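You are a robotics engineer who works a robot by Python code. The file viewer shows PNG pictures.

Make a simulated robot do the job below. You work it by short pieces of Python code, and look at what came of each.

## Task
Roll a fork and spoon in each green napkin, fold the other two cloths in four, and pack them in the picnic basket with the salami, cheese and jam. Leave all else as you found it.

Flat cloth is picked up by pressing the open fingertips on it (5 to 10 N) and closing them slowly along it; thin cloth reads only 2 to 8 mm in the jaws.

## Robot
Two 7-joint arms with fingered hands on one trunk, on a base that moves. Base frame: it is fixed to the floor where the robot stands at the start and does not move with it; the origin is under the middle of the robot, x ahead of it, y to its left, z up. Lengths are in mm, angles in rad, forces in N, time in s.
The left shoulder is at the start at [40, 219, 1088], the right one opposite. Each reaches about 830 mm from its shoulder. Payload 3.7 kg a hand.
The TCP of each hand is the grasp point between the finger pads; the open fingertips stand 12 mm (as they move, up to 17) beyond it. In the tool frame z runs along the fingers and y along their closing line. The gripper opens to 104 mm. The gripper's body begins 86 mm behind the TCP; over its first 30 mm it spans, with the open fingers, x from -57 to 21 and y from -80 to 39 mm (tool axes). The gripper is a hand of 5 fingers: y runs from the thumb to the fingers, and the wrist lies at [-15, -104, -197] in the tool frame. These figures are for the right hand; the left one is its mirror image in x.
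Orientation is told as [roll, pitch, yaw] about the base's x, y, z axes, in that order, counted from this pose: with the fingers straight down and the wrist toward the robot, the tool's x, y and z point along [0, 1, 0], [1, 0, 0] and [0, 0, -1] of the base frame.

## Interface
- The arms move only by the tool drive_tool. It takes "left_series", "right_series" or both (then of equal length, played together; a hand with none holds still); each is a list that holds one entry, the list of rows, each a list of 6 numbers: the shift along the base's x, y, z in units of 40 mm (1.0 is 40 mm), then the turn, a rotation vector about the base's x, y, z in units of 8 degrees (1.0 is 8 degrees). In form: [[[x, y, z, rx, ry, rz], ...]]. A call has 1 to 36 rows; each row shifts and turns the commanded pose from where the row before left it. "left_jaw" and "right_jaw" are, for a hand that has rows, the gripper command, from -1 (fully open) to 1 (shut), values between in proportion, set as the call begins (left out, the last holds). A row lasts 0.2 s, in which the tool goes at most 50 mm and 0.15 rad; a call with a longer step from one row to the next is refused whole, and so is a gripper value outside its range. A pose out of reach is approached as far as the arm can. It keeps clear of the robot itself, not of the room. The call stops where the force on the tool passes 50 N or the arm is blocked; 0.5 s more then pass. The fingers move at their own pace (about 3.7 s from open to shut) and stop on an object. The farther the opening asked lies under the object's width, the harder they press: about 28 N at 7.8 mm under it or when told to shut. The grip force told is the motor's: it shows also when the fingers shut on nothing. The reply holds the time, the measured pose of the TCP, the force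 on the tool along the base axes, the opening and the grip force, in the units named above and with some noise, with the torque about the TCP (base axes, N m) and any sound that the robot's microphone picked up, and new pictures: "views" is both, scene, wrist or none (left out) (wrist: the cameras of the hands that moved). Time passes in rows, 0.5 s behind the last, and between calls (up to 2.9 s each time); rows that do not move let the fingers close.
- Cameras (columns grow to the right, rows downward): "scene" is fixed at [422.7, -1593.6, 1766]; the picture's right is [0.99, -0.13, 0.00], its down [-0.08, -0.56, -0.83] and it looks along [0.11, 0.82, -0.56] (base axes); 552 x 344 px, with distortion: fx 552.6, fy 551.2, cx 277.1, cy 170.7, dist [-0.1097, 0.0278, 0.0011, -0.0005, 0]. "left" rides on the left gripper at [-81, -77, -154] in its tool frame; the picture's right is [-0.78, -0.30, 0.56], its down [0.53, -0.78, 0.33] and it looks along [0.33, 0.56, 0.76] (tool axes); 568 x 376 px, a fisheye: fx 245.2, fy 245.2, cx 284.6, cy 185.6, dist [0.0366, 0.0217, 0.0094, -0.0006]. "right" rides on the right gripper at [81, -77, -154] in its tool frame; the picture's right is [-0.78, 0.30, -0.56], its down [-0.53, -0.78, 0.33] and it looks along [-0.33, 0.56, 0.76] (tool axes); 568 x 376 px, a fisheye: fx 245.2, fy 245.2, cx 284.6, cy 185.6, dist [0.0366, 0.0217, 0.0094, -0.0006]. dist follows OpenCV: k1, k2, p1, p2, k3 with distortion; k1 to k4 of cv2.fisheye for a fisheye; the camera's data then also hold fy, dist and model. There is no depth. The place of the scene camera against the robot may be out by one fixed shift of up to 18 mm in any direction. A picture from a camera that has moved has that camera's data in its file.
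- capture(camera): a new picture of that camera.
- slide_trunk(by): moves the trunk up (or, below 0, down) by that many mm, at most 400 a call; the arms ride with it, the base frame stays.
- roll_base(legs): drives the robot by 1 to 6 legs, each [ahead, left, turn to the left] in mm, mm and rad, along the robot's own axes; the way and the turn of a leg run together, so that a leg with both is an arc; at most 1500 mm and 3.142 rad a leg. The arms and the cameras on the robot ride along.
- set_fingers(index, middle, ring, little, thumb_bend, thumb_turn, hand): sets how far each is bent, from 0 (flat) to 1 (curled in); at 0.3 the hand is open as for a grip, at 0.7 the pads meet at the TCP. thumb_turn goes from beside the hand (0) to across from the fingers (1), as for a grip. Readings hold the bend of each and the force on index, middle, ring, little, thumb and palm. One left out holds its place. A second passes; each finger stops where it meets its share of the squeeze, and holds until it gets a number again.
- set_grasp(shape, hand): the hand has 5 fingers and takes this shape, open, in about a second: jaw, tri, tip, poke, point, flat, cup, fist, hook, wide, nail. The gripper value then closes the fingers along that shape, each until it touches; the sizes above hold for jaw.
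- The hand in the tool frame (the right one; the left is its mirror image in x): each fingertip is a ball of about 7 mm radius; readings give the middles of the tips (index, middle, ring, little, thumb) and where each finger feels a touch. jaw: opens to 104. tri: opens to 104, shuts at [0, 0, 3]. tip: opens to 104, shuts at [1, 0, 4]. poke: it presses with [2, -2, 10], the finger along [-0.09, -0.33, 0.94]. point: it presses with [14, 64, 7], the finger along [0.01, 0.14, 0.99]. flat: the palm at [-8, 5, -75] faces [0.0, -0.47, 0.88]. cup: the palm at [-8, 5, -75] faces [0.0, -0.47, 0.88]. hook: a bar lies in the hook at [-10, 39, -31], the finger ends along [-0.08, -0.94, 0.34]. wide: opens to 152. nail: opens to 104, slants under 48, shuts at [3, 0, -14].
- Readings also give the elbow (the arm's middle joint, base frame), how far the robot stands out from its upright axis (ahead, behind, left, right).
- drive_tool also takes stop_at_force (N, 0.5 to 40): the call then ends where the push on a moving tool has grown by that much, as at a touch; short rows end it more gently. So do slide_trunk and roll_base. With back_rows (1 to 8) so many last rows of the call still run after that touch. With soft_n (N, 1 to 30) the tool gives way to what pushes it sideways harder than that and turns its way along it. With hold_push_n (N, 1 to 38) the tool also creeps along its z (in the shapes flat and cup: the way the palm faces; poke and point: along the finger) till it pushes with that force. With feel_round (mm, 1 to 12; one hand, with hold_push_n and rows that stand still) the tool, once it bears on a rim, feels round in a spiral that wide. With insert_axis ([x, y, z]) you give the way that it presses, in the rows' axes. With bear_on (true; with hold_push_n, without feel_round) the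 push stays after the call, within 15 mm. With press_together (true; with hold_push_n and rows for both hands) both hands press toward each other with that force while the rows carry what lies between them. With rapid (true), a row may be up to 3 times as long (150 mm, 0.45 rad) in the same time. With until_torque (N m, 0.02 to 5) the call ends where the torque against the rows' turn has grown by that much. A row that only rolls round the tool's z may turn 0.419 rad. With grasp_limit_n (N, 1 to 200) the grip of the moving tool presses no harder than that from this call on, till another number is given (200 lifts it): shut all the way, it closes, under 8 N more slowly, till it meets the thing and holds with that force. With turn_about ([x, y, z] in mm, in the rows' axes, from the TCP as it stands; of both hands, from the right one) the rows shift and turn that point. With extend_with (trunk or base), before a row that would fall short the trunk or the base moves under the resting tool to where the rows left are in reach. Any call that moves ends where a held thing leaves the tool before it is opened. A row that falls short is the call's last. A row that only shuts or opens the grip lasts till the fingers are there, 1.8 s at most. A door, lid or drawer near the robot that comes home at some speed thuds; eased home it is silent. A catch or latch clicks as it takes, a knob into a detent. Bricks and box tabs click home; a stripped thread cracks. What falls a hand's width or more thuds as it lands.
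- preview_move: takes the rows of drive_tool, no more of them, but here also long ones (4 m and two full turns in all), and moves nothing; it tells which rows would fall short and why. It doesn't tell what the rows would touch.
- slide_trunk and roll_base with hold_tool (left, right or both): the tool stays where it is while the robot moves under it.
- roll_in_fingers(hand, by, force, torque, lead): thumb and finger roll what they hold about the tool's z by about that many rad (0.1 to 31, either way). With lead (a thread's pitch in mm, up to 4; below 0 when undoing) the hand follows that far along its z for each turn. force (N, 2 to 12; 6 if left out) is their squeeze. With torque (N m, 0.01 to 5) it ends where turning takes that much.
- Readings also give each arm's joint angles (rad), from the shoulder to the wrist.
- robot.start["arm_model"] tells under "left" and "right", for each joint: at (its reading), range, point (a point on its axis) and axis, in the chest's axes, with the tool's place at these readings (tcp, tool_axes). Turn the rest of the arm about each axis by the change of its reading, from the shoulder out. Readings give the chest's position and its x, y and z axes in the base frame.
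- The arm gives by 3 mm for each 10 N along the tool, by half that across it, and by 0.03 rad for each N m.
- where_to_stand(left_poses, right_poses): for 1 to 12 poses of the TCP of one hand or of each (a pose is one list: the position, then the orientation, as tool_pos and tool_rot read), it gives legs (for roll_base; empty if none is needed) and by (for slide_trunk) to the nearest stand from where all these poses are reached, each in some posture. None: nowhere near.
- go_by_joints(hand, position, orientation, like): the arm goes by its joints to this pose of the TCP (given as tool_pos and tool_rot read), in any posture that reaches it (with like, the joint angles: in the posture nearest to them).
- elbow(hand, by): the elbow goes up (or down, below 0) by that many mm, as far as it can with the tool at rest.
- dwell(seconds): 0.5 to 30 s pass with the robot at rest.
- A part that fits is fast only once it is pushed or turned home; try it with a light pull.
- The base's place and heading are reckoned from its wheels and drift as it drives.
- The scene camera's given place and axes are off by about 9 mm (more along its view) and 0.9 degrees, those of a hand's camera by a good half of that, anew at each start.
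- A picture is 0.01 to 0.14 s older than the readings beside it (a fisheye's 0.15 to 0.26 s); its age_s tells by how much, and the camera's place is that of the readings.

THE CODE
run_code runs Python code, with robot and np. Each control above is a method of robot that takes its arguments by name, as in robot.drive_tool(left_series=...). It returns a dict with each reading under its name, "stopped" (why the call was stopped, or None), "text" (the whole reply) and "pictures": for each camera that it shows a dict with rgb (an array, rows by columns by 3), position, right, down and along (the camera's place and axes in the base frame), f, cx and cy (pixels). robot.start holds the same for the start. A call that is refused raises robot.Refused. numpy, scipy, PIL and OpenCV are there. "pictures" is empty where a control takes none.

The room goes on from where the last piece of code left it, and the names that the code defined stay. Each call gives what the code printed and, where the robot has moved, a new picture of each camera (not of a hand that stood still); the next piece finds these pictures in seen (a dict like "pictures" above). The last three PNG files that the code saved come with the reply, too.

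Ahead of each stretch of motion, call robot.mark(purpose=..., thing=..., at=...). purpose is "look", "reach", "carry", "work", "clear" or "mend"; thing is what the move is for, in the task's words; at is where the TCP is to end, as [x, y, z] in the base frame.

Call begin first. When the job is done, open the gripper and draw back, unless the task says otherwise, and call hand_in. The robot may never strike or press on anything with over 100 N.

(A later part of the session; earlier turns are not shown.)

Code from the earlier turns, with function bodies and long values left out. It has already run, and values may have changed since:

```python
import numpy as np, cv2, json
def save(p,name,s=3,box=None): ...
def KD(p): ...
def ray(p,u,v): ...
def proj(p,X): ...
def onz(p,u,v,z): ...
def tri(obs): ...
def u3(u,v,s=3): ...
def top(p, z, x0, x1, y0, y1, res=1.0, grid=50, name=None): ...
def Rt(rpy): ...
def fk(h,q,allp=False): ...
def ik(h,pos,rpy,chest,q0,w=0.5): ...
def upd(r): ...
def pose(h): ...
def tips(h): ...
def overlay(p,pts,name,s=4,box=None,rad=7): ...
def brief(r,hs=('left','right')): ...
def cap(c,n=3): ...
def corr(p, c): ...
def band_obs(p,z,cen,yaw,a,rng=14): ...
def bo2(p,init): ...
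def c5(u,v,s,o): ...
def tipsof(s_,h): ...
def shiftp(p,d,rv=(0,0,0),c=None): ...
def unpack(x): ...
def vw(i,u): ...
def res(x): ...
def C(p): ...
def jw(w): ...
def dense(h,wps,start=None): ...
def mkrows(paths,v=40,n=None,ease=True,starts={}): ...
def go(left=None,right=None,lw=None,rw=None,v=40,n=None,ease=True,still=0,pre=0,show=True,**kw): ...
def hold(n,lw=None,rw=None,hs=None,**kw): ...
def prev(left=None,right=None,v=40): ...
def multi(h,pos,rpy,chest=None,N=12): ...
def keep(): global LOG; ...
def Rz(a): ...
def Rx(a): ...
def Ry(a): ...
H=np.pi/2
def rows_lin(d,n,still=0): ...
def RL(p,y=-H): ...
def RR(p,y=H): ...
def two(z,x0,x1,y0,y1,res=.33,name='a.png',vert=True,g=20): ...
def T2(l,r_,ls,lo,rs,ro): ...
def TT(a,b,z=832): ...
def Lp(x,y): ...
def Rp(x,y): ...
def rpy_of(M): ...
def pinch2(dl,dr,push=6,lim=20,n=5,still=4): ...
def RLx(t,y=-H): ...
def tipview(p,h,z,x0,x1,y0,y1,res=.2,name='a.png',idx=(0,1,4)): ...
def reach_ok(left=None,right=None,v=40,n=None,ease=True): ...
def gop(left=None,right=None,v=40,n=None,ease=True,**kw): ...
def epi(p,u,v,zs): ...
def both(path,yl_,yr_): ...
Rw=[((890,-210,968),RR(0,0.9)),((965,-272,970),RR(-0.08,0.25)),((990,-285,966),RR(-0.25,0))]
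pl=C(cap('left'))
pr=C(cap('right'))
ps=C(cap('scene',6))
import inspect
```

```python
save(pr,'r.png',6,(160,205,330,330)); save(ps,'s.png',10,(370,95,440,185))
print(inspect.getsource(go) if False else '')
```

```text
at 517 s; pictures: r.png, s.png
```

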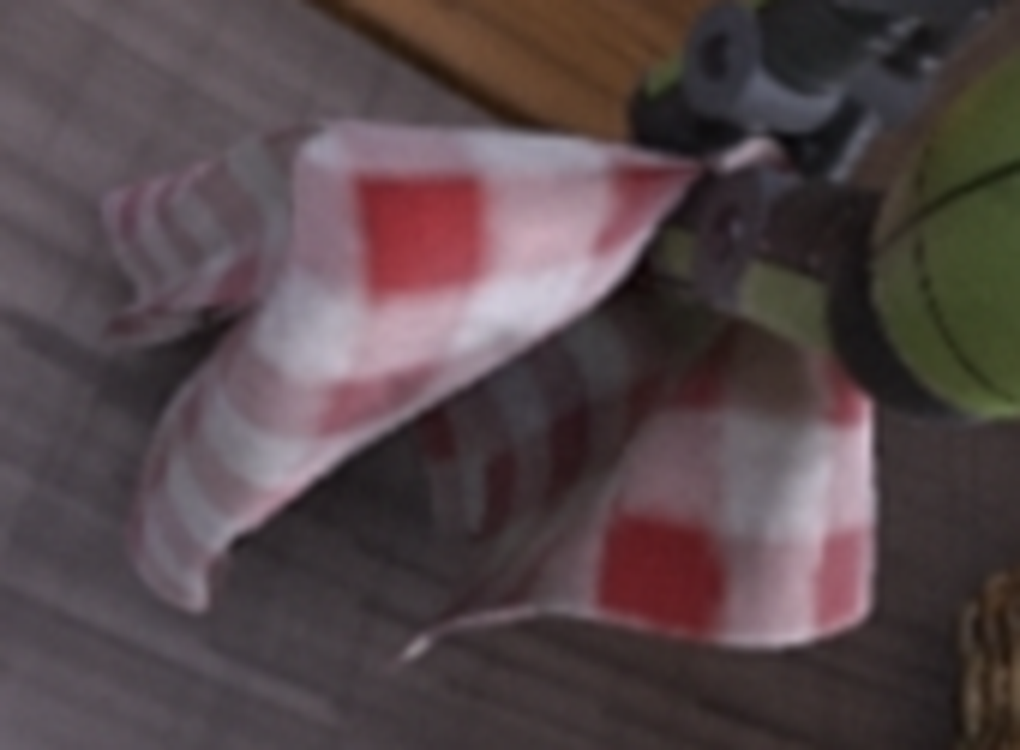

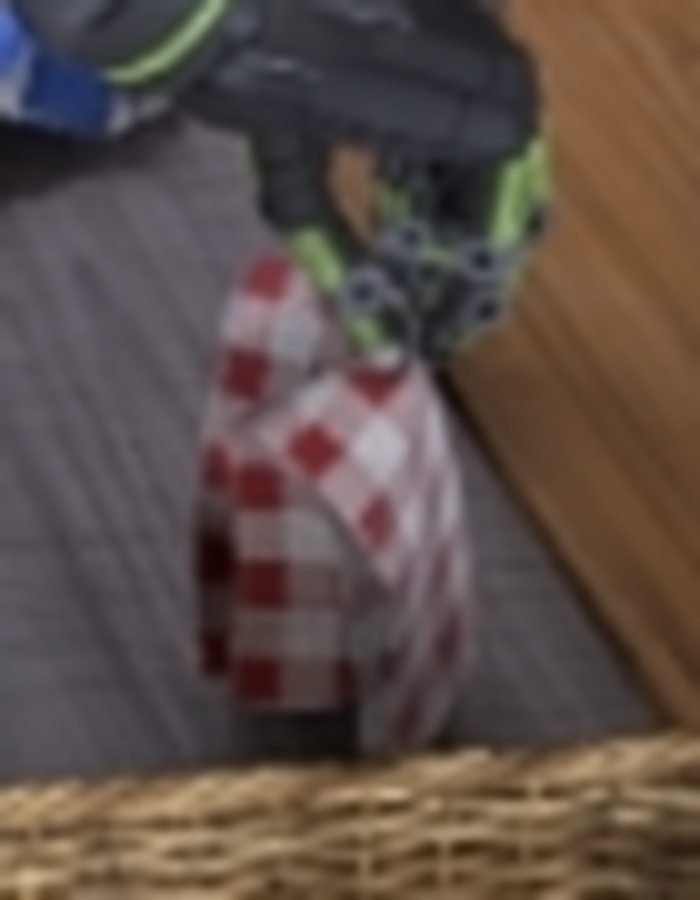

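```python
y=-305
path=[((880,-297,975),RR(-0.1,0)),((815,y,972),RR(0.0,0)),((802,y,962),RR(0.05,0))]
lay=[((812,y,946),RR(0.12,0)),((835,y,925),RR(0.25,0)),((862,y,900),RR(0.36,0)),((890,y,876),RR(0.44,0)),((914,y,859),RR(0.48,0)),((930,y,850),RR(0.48,0))]
print(reach_ok(None,path+lay,40))
robot.mark(purpose="work",thing="checked cloth (second fold)",at=[930,y,850])
gop(right=path,v=22)
gop(right=lay,v=11)
pr=C(cap('right')); ps=C(cap('scene',6))
save(pr,'r.png',3,(80,150,400,376)); save(ps,'s.png',8,(320,95,440,185))
```

```text
True
t 520.1 stopped None
  right [801.4, -305.4, 961.5] [0.007, 0.054, 0.0] F [-0.1, 0.3, -0.2] w 0.0 gf 20.3 ff [0.1, 0.1, 0.0, 0.0, 0.0, 0.0] q [1.85, 0.77, -2.13, 1.97, 0.97, -0.99, 1.46] el [573.0, -558.0, 1282.1]
t 525.3 stopped None
  right [929.9, -304.5, 849.4] [-0.007, 0.475, -0.002] F [-0.9, 1.3, -0.3] w 0.0 gf 19.9 ff [0.0, 0.1, 0.1, 0.0, 0.0, 0.1] q [1.39, 0.15, -1.91, 0.43, 1.77, -1.09, 0.3] el [649.0, -378.0, 1161.0]
at 525 s; pictures: scene, right, r.png, s.png
```

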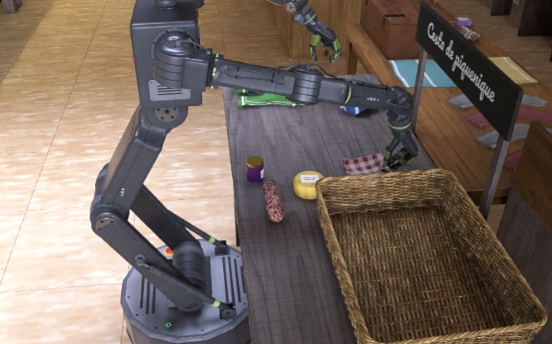

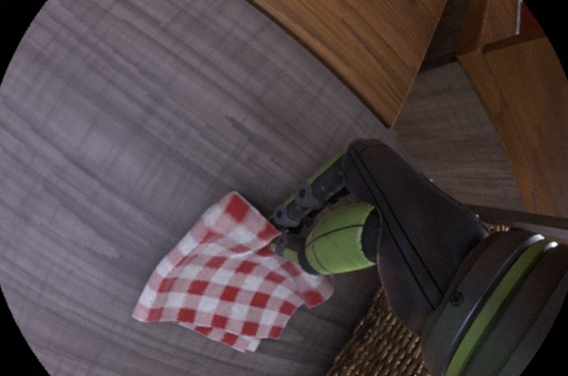

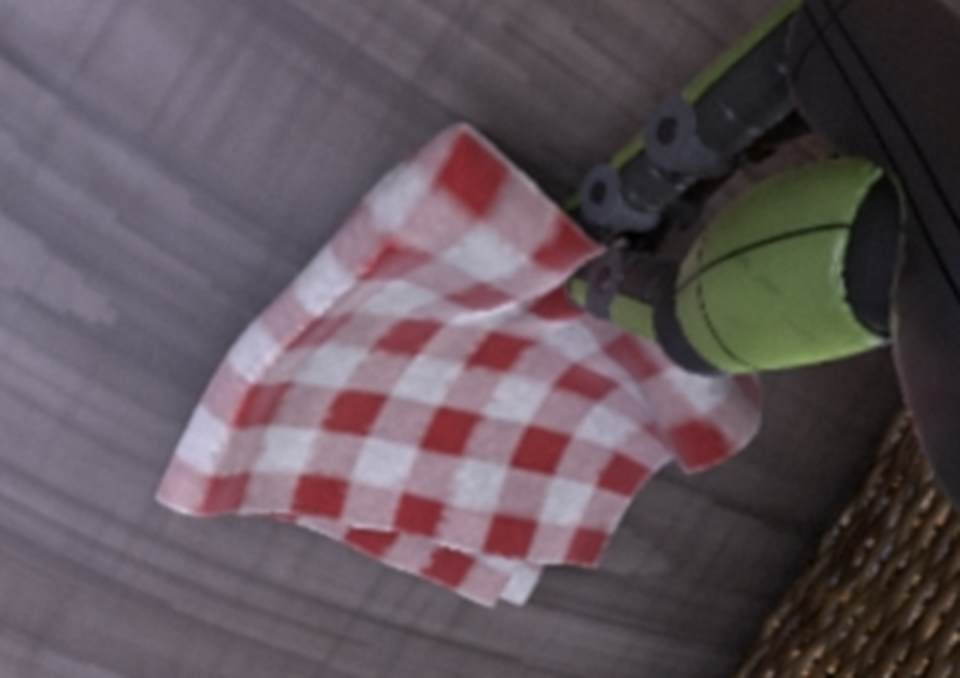

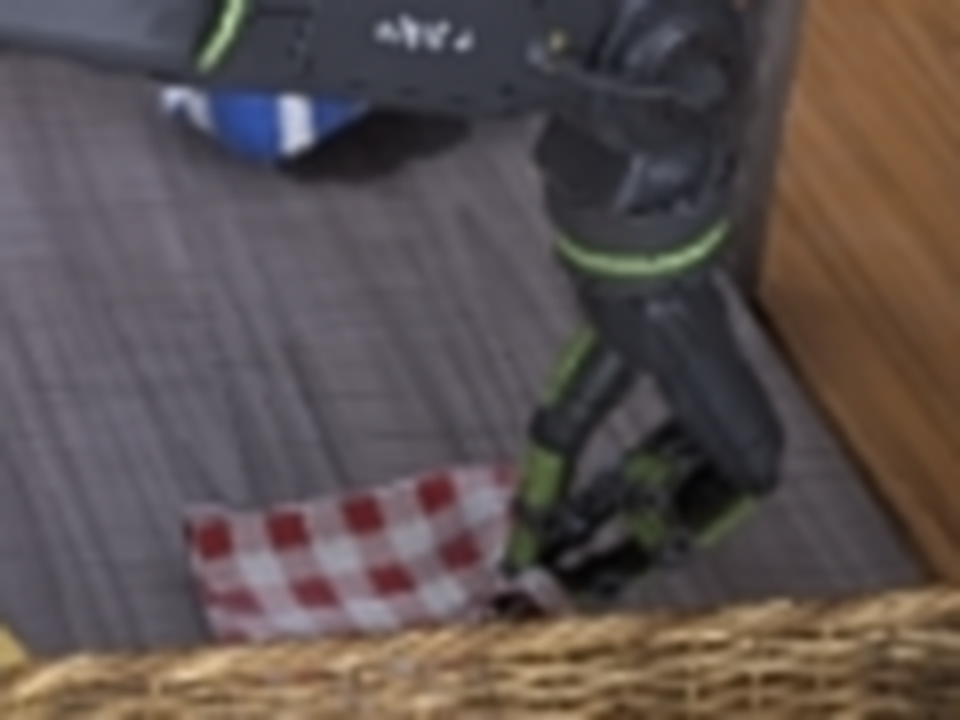

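```python
robot.mark(purpose="clear",thing="checked cloth",at=[880,-270,975])
hold(4,rw=26)
gop(right=[((942,-305,866),RR(0.38,0)),((948,-303,900),RR(0.2,0)),((925,-295,950),RR(0.05,0)),((890,-290,985),RR(0.0,0))],v=18)
pr=C(cap('right')); ps=C(cap('scene',6))
save(pr,'r.png',2); top(pr,826,740,1000,-430,-170,res=0.35,grid=25,name='t.png')
```

```text
t 526.8 stopped None
  right [929.9, -304.2, 849.6] [-0.007, 0.475, -0.002] F [-0.9, 1.3, 0.0] w 28.0 gf 0.1 ff [0.1, 0.0, 0.0, 0.1, 0.0, 0.1] q [1.39, 0.15, -1.91, 0.43, 1.77, -1.09, 0.3] el [649.1, -377.0, 1161.0]
t 530.4 stopped None
  right [889.9, -290.5, 985.7] [0.0, 0.007, 0.007] F [-0.4, 0.6, -0.3] w 28.0 gf 0.1 ff [0.0, 0.0, 0.0, 0.1, 0.1, 0.1] q [1.88, 0.58, -2.16, 1.63, 1.15, -0.85, 1.29] el [604.0, -510.1, 1299.1]
at 530 s; pictures: scene, right, r.png, t.png
```

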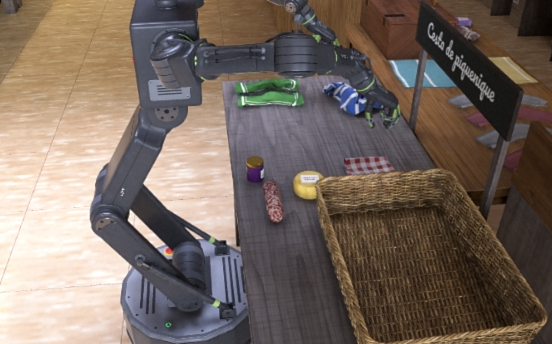

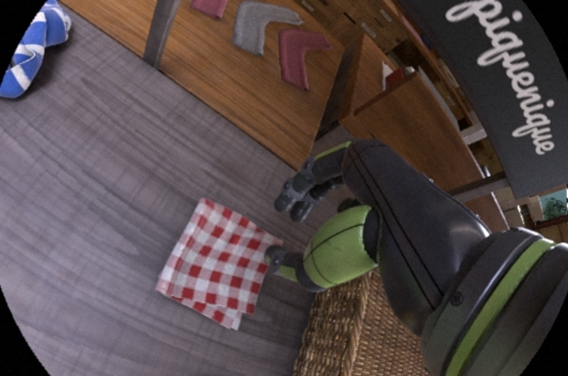

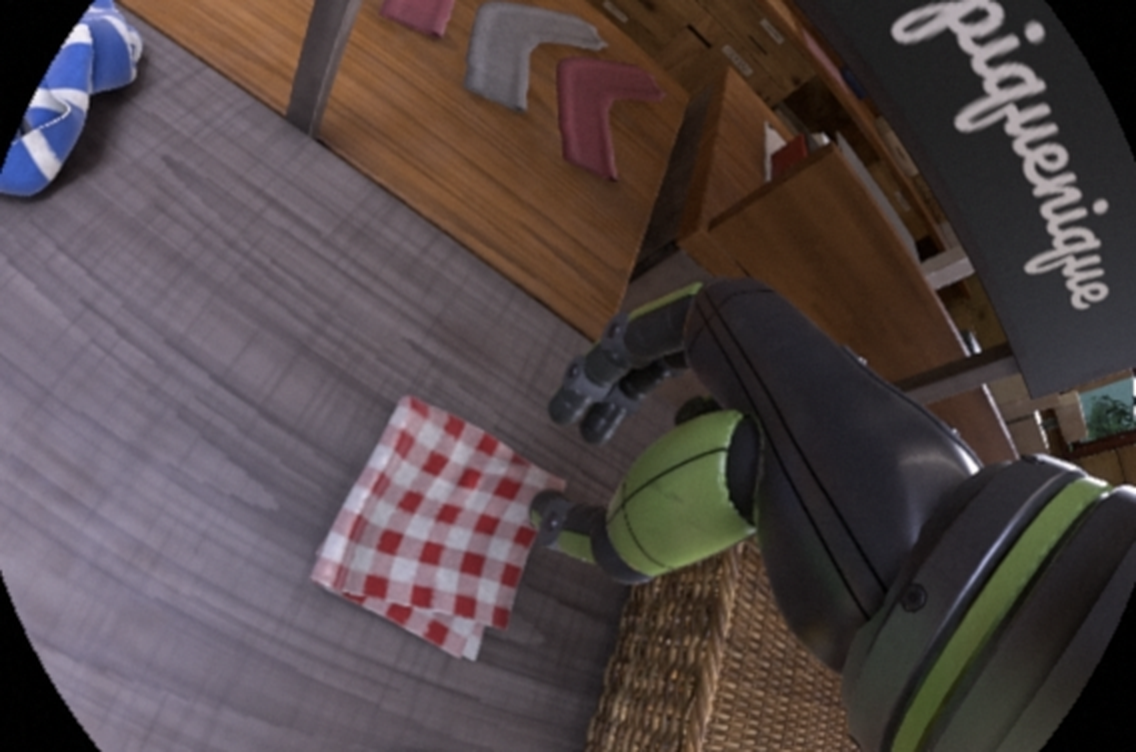

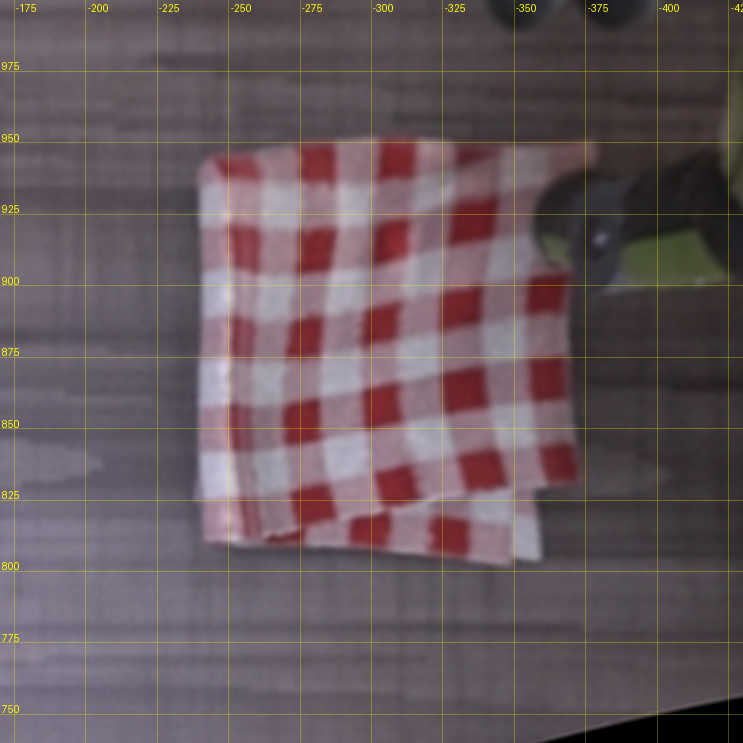

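```python
pl=C(cap('left')); 
save(pl,'l.png',6,(265,90,410,280)); save(ps,'s.png',12,(315,70,385,125))
top(pl,835,820,1120,10,330,res=0.35,grid=25,name='t.png')
```

```text
at 530 s; pictures: l.png, s.png, t.png
```

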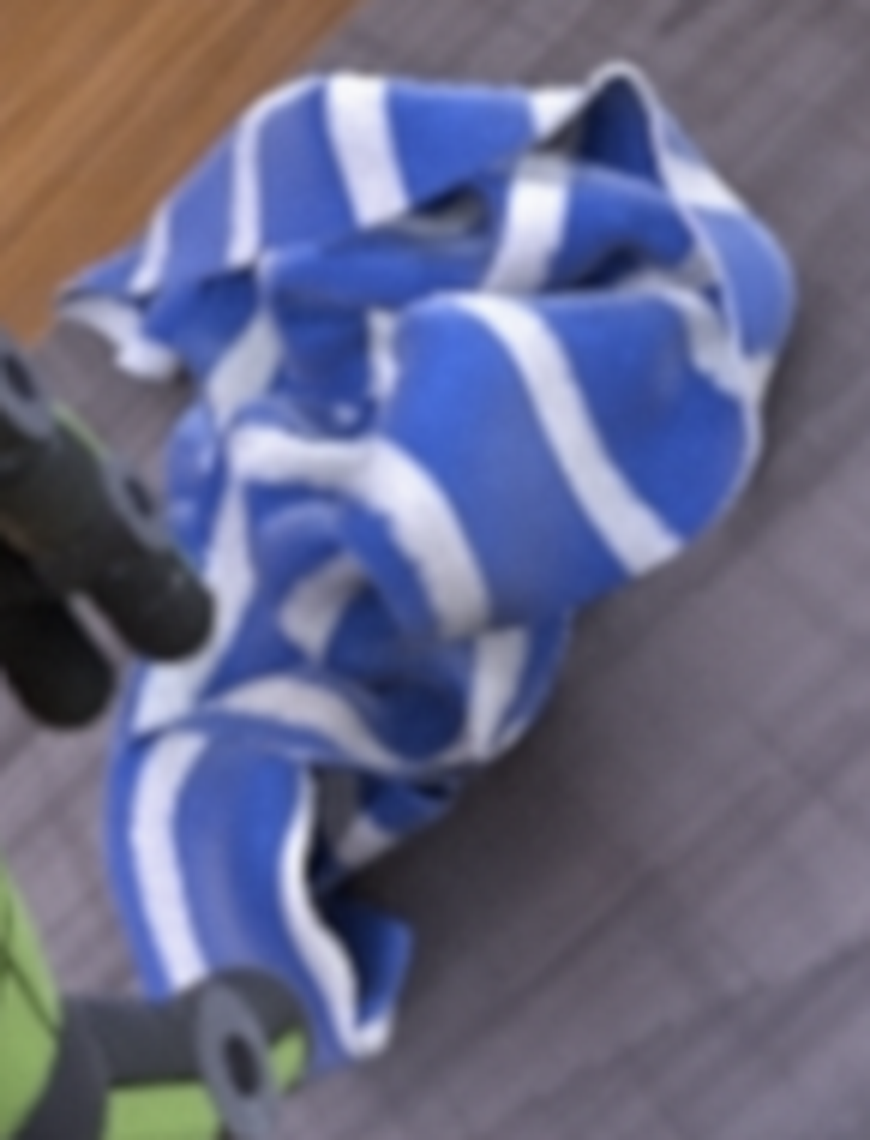

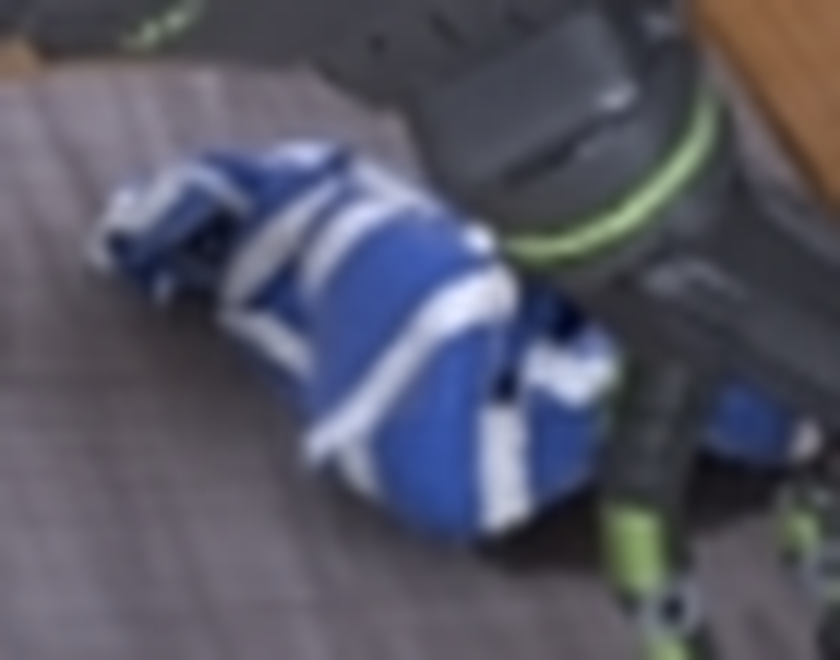

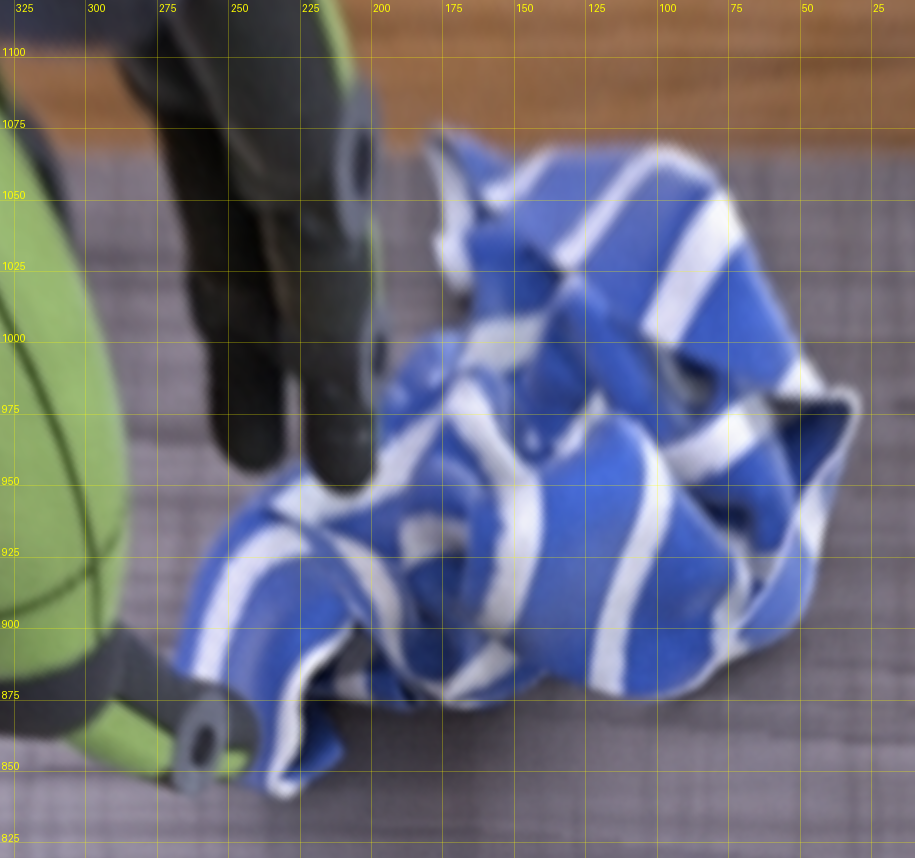

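```python
robot.mark(purpose="reach",thing="blue striped cloth",at=[850,285,915])
gop(left=[((850,285,915),RL(0,-0.25))],right=[((870,-150,965),RR(0,0.45)),((850,-20,930),RR(0,0.9))],lw=40,rw=40,v=30)
pl=C(cap('left')); pr=C(cap('right')); ps=C(cap('scene',6))
save(pl,'l.png',3,(200,40,520,330)); save(pr,'r.png',3,(20,20,340,300))
```

```text
t 533.9 stopped None
  left [849.7, 283.2, 914.8] [0.002, 0.0, -0.251] F [0.4, -0.5, 0.0] w 40.2 gf 0.1 ff [0.0, 0.0, 0.0, 0.0, 0.0, 0.0] q [1.66, 1.14, -2.06, 1.44, 1.66, -0.52, 0.01] el [482.8, 370.1, 1229.1]
  right [850.8, -19.5, 929.4] [0.007, -0.007, 0.895] F [0.1, 0.3, -0.1] w 40.4 gf 0.1 ff [0.0, 0.0, 0.0, 0.0, 0.1, 0.0] q [1.6, 0.08, -1.96, 1.23, 1.49, -0.58, 0.39] el [656.9, -355.0, 1226.9]
at 534 s; pictures: scene, right, left, l.png, r.png
```

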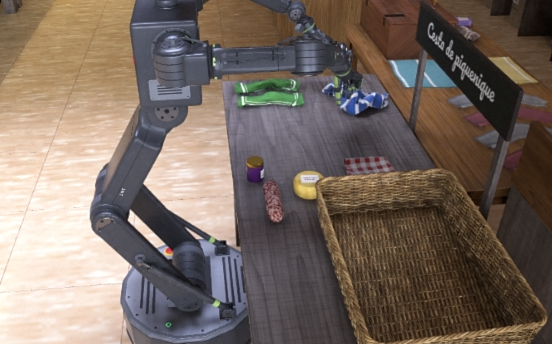

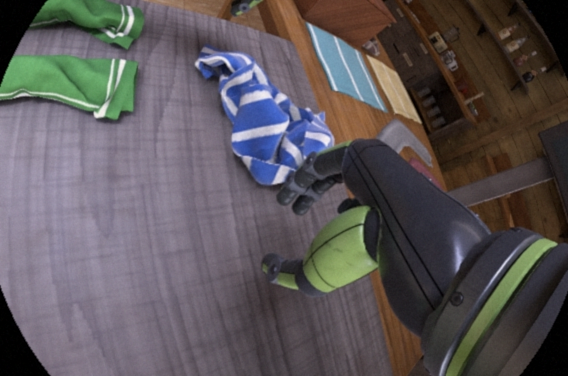

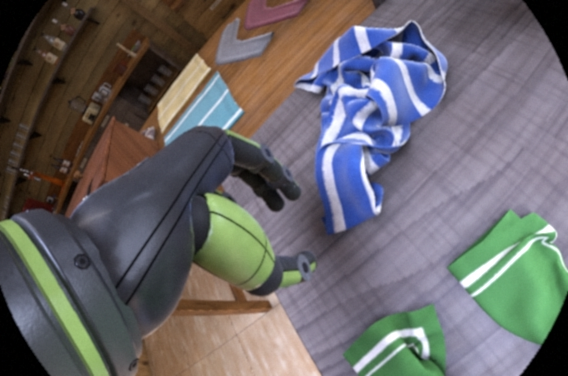

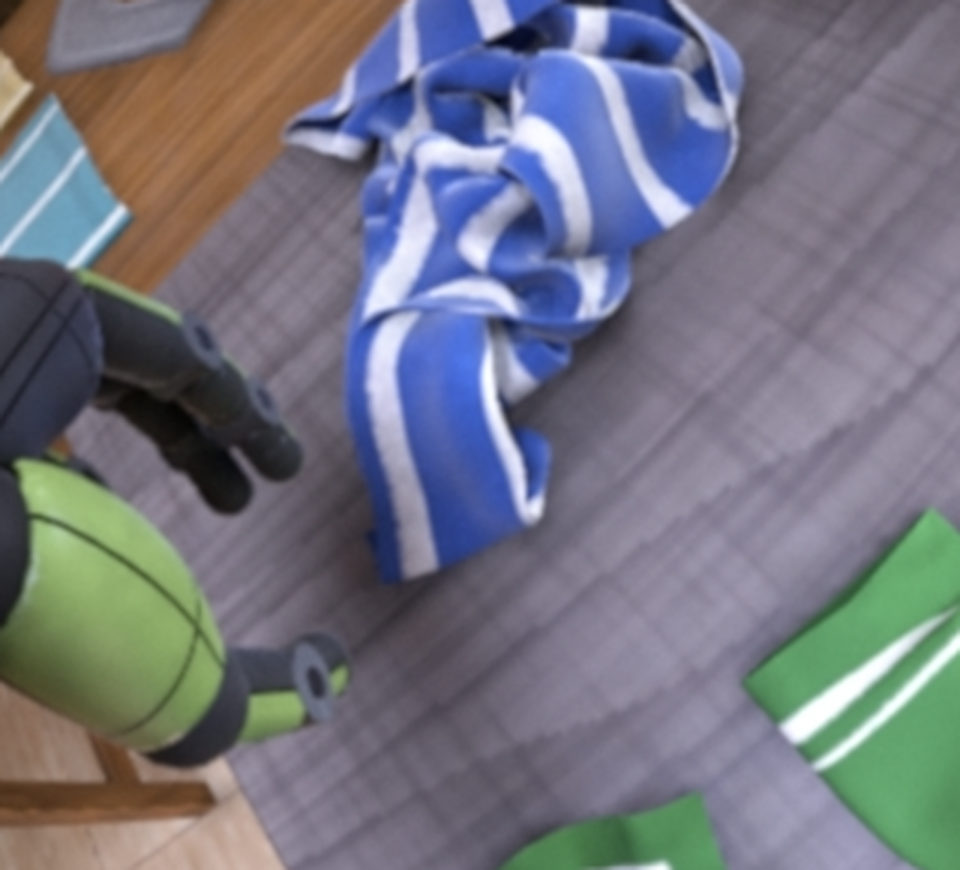

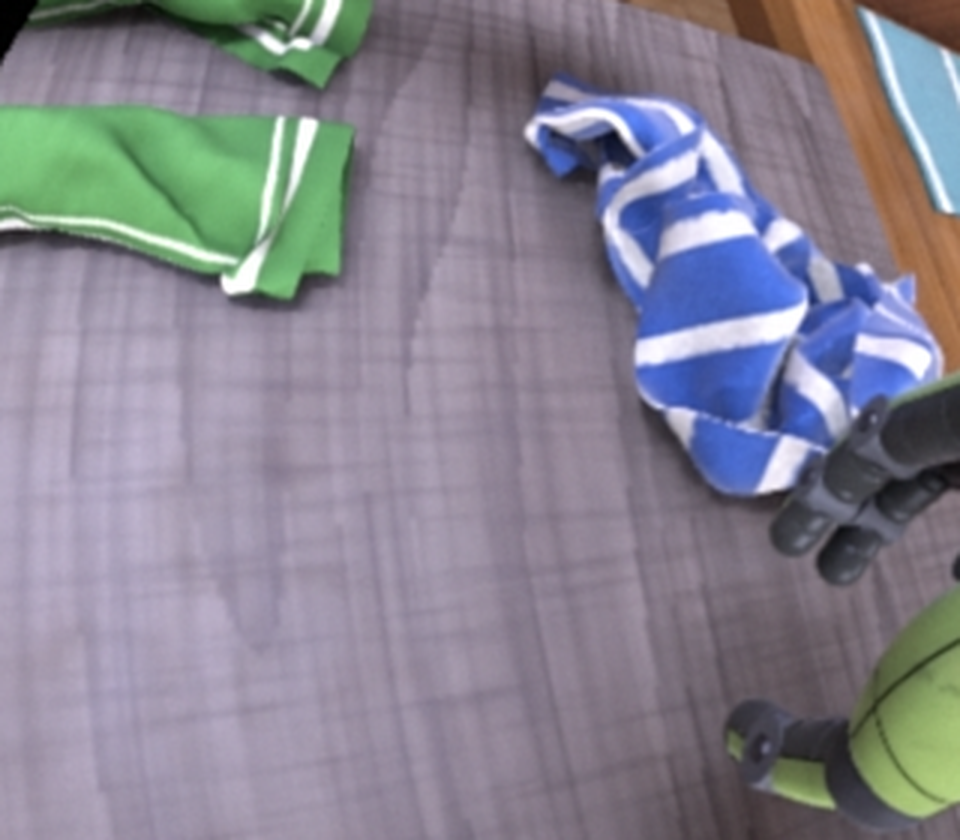

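```python
save(pl,'l.png',9,(300,120,410,245)); save(pr,'r.png',10,(185,35,275,115)); save(pl,'l2.png',7,(285,10,455,130))
```

```text
at 534 s; pictures: l.png, r.png, l2.png
```

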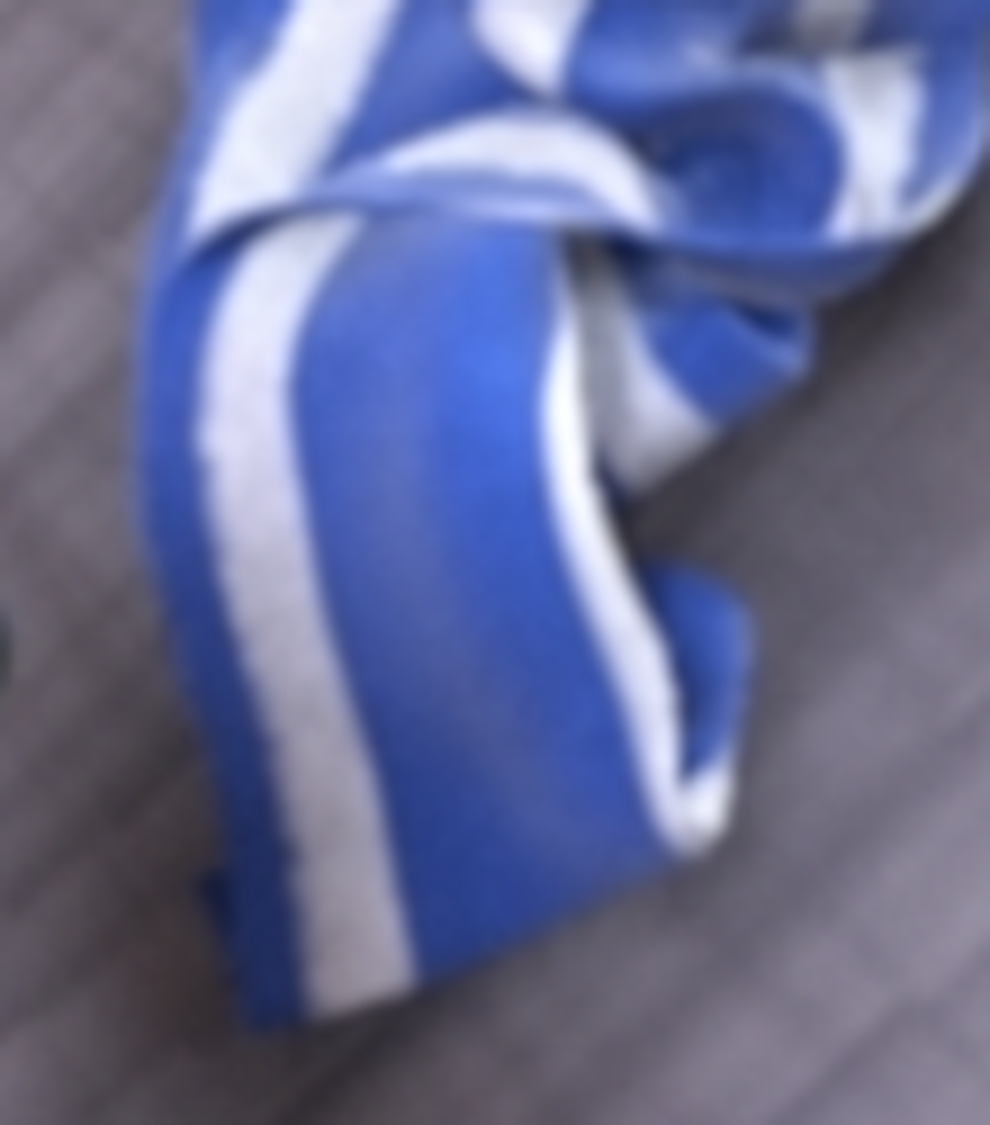

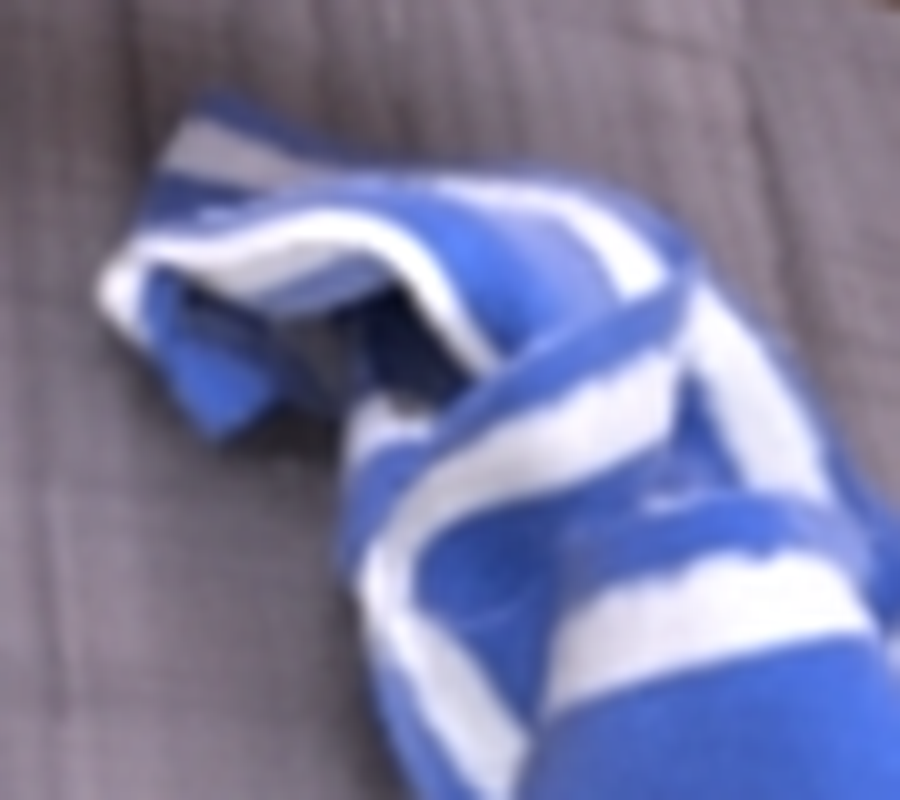

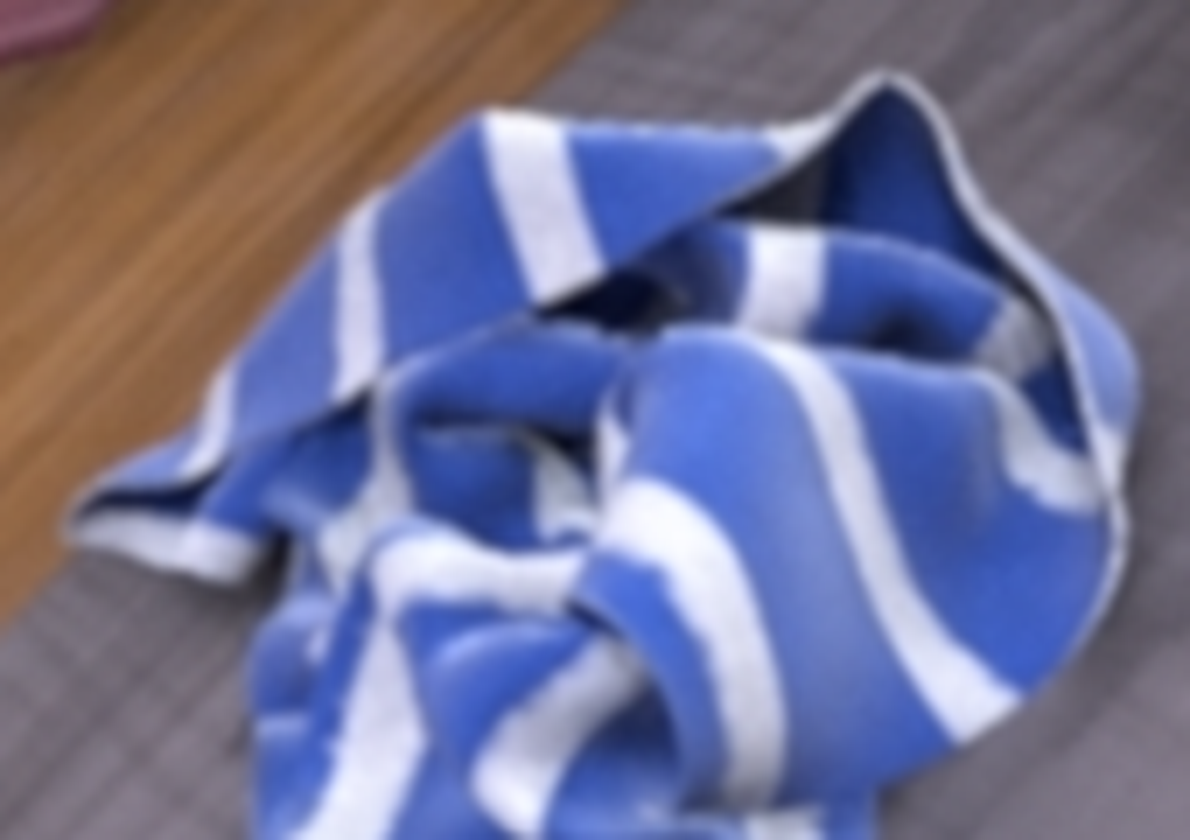

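```python
def L1(u,v): return (pl,300+u/9,120+v/9)
def R1(u,v): return (pr,185+u/10,35+v/10)
for nm,a,b in [('ridge end',L1(700,840),R1(110,285)),('corner',L1(750,610),R1(220,437)),('corner2',L1(680,565),R1(275,390)),('stripe2 end',L1(360,1003),R1(178,145)),('left end',L1(250,1030),R1(215,92)),('ridge top',L1(565,400),R1(370,220))]:
    print(nm,tri([a,b]))
print('far tip',tri([(pl,285+70/7,10+525/7),(pr,20+912/3,20+277/3)]))
print('s8',tri([(pl,285+985/7,10+720/7),(pr,20+637/3,20+352/3)]))
print('s7',tri([(pl,285+1115/7,10+480/7),(pr,20+680/3,20+410/3)]))
print('s9',tri([(pl,285+750/7,10+800/7),(pr,20+660/3,20+245/3)]))
top(pl,835,820,940,170,310,res=0.15,grid=10,name='t.png')
```

```text
ridge end (array([842.6, 234.2, 833.4]), [0.1, 0.1])
corner (array([859.4, 212.7, 827.6]), [0.3, 0.3])
corner2 (array([865.1, 215.1, 836.3]), [0.4, 0.4])
stripe2 end (array([858.8, 274.6, 827.5]), [0.3, 0.3])
left end (array([864.9, 286.1, 830. ]), [0.6, 0.6])
ridge top (array([866.5, 213.9, 872.8]), [2.4, 2.4])
far tip (array([1082.9,  181.5,  826.2]), [1.1, 1.1])
s8 (array([884.5, 118.9, 822.9]), [0.7, 0.7])
s7 (array([886.3,  81.1, 842.3]), [0.4, 0.4])
s9 (array([892.1, 160.4, 847.2]), [0.3, 0.3])
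at 534 s; pictures: t.png
```

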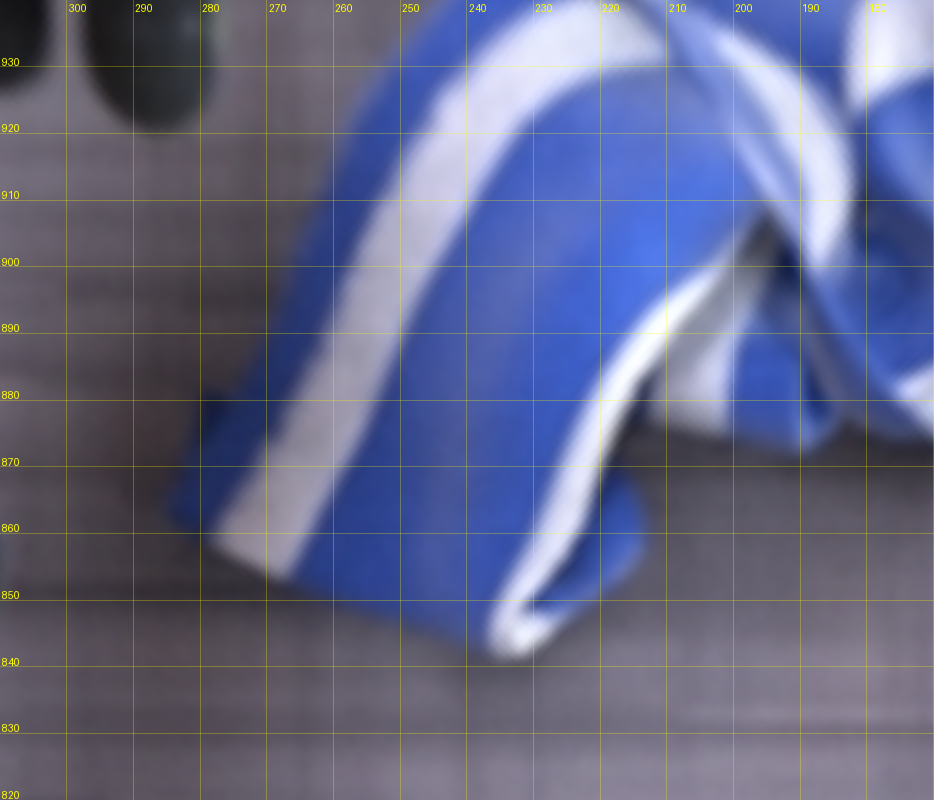

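```python
def dens(pts,n=30):
    pts=np.array(pts,float); out=[]
    for a,b in zip(pts[:-1],pts[1:]):
        for t in np.linspace(0,1,n,endpoint=False): out.append(a+(b-a)*t)
    return np.array(out+[pts[-1]])
Rl=dens([(115,275),(150,250),(230,250),(300,232),(360,222),(410,255),(450,320),(490,370)],12)
for a in [(690,830),(672,760),(650,680),(610,580),(575,490),(562,400),(568,310)]:
    best=None
    for b in Rl:
        P,e=tri([L1(*a),R1(*b)])
        if best is None or sum(e)<best[0]: best=(sum(e),P,b)
    print(a,best)
```

```text
(690, 830) (0.2, array([843.1, 234.3, 836. ]), array([117.917, 272.917]))
(672, 760) (0.2, array([846.6, 230.6, 845. ]), array([163.333, 250.   ]))
(650, 680) (0.4, array([852.3, 226.6, 850.3]), array([216.667, 250.   ]))
(610, 580) (0.4, array([859.2, 222.6, 858.8]), array([288.333, 235.   ]))
(575, 490) (0.0, array([865.3, 219. , 866.2]), array([355.   , 222.833]))
(562, 400) (0.0, array([873.7, 213.3, 865.7]), array([416.667, 265.833]))
(568, 310) (0.2, array([884.4, 205.1, 859.2]), array([476.667, 353.333]))
at 534 s; pictures: none, as the robot has not moved
```

```python
robot.mark(purpose="reach",thing="blue striped cloth (corner)",at=[853,228,836])
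gop(left=[((850,240,895),RL(0,0.3)),((853,228,870),RL(0,0.5)),((853,228,837),RL(0,0.5))],right=[((820,-90,950),RR(0,0.9))],lw=36,v=14)
pl=C(cap('left')); pr=C(cap('right'))
save(pl,'l.png',4,(220,130,440,330)); save(pr,'r.png',5,(150,0,350,150))
```

```text
t 539.0 stopped None
  left [852.5, 228.1, 837.8] [-0.007, 0.005, 0.501] F [0.3, -0.6, 0.3] w 35.2 gf 0.2 ff [0.0, 0.0, 0.1, 0.0, 0.1, 0.0] q [1.46, 0.91, -2.03, 1.54, 0.72, -0.9, 1.63] el [541.9, 328.2, 1192.1]
  right [820.3, -89.9, 950.6] [0.0, 0.002, 0.895] F [-0.3, 0.1, -0.4] w 40.4 gf 0.1 ff [0.0, 0.1, 0.0, 0.1, 0.1, 0.1] q [1.7, 0.31, -2.0, 1.56, 1.38, -0.58, 0.52] el [645.9, -429.0, 1257.8]
at 539 s; pictures: scene, right, left, l.png, r.png
```

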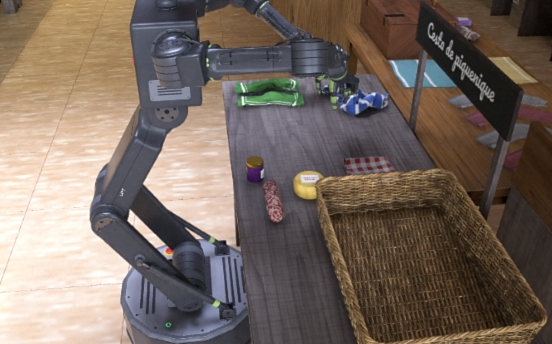

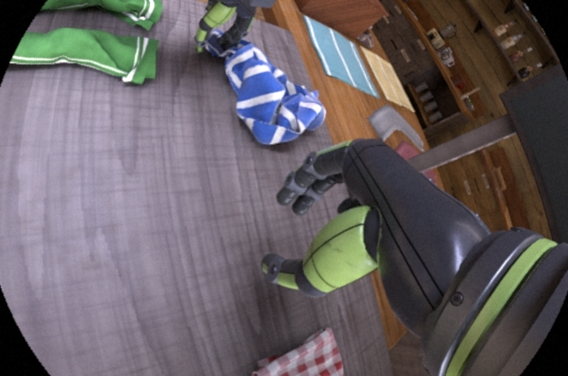

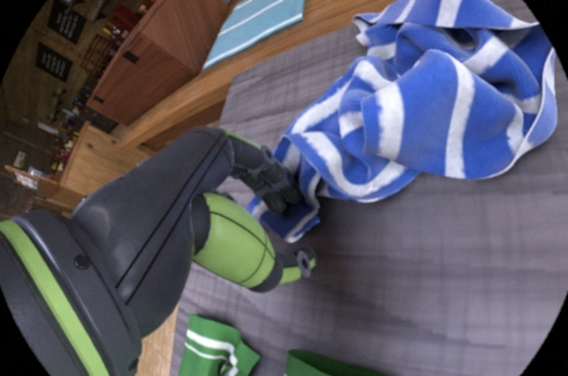

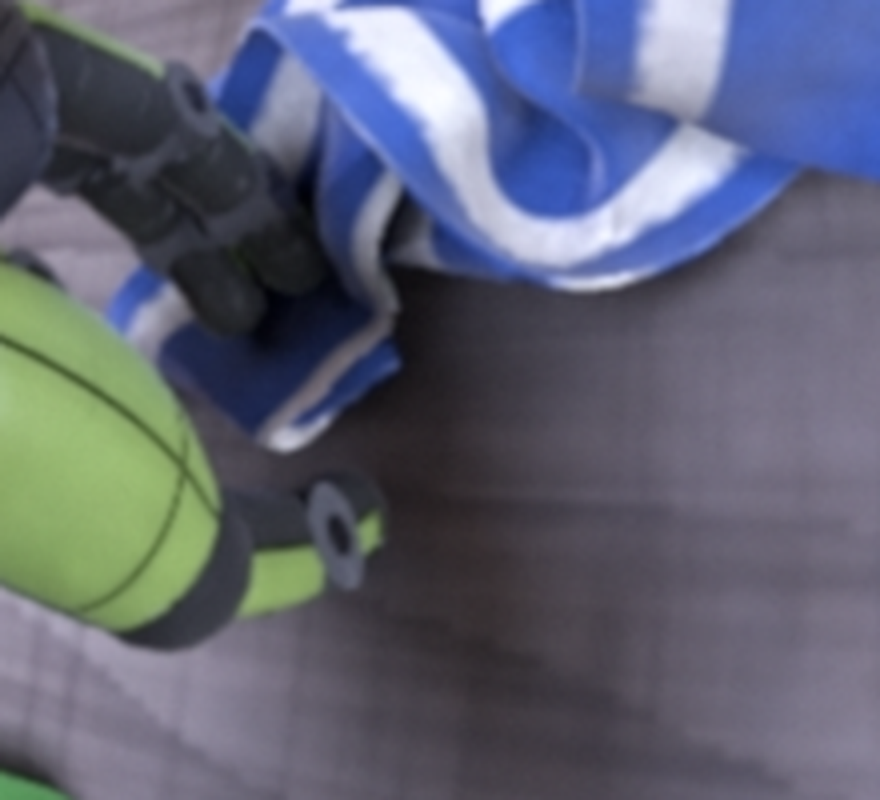

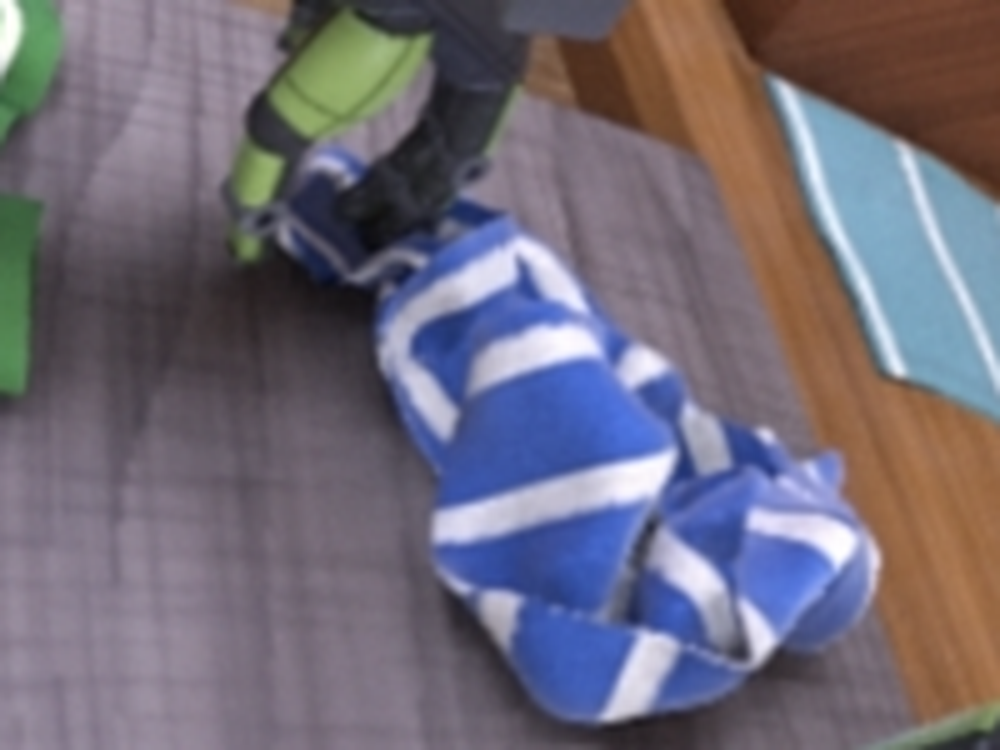

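```python
import inspect
robot.mark(purpose="work",thing="blue striped cloth (pinch and lift to spread)",at=[850,200,930])
pinch2((0,0,0),None,push=5,n=4)
gop(left=[((853,222,870),RL(0,0.5)),((853,195,935),RL(0,0.4))],v=16)
pl=C(cap('left')); pr=C(cap('right'))
save(pl,'l.png',4,(220,100,440,330)); save(pr,'r.png',5,(150,0,350,150))
```

```text
t 540.0 stopped None
  left [853.1, 227.9, 835.4] [-0.009, 0.0, 0.502] F [-0.1, -0.3, 4.2] w 35.6 gf 0.0 ff [0.0, 0.1, 0.1, 0.1, 0.0, 0.0] q [1.45, 0.9, -2.03, 1.53, 0.72, -0.89, 1.64] el [543.1, 326.6, 1190.0]
t 543.4 stopped None
  left [853.6, 227.6, 835.7] [-0.009, 0.002, 0.502] F [0.9, -0.4, 4.9] w 0.8 gf 19.9 ff [0.0, 0.1, 0.0, 0.1, 0.0, 0.0] q [1.45, 0.9, -2.03, 1.53, 0.72, -0.89, 1.64] el [543.1, 326.6, 1190.0]
t 546.3 stopped None
  left [852.2, 196.3, 931.6] [0.009, 0.003, 0.401] F [0.3, -0.3, -0.2] w 0.2 gf 20.0 ff [0.0, 0.0, 0.1, 0.1, 0.1, 0.0] q [1.65, 0.96, -1.98, 1.72, 0.87, -1.05, 1.45] el [532.1, 338.9, 1232.0]
at 546 s; pictures: scene, left, l.png, r.png
```

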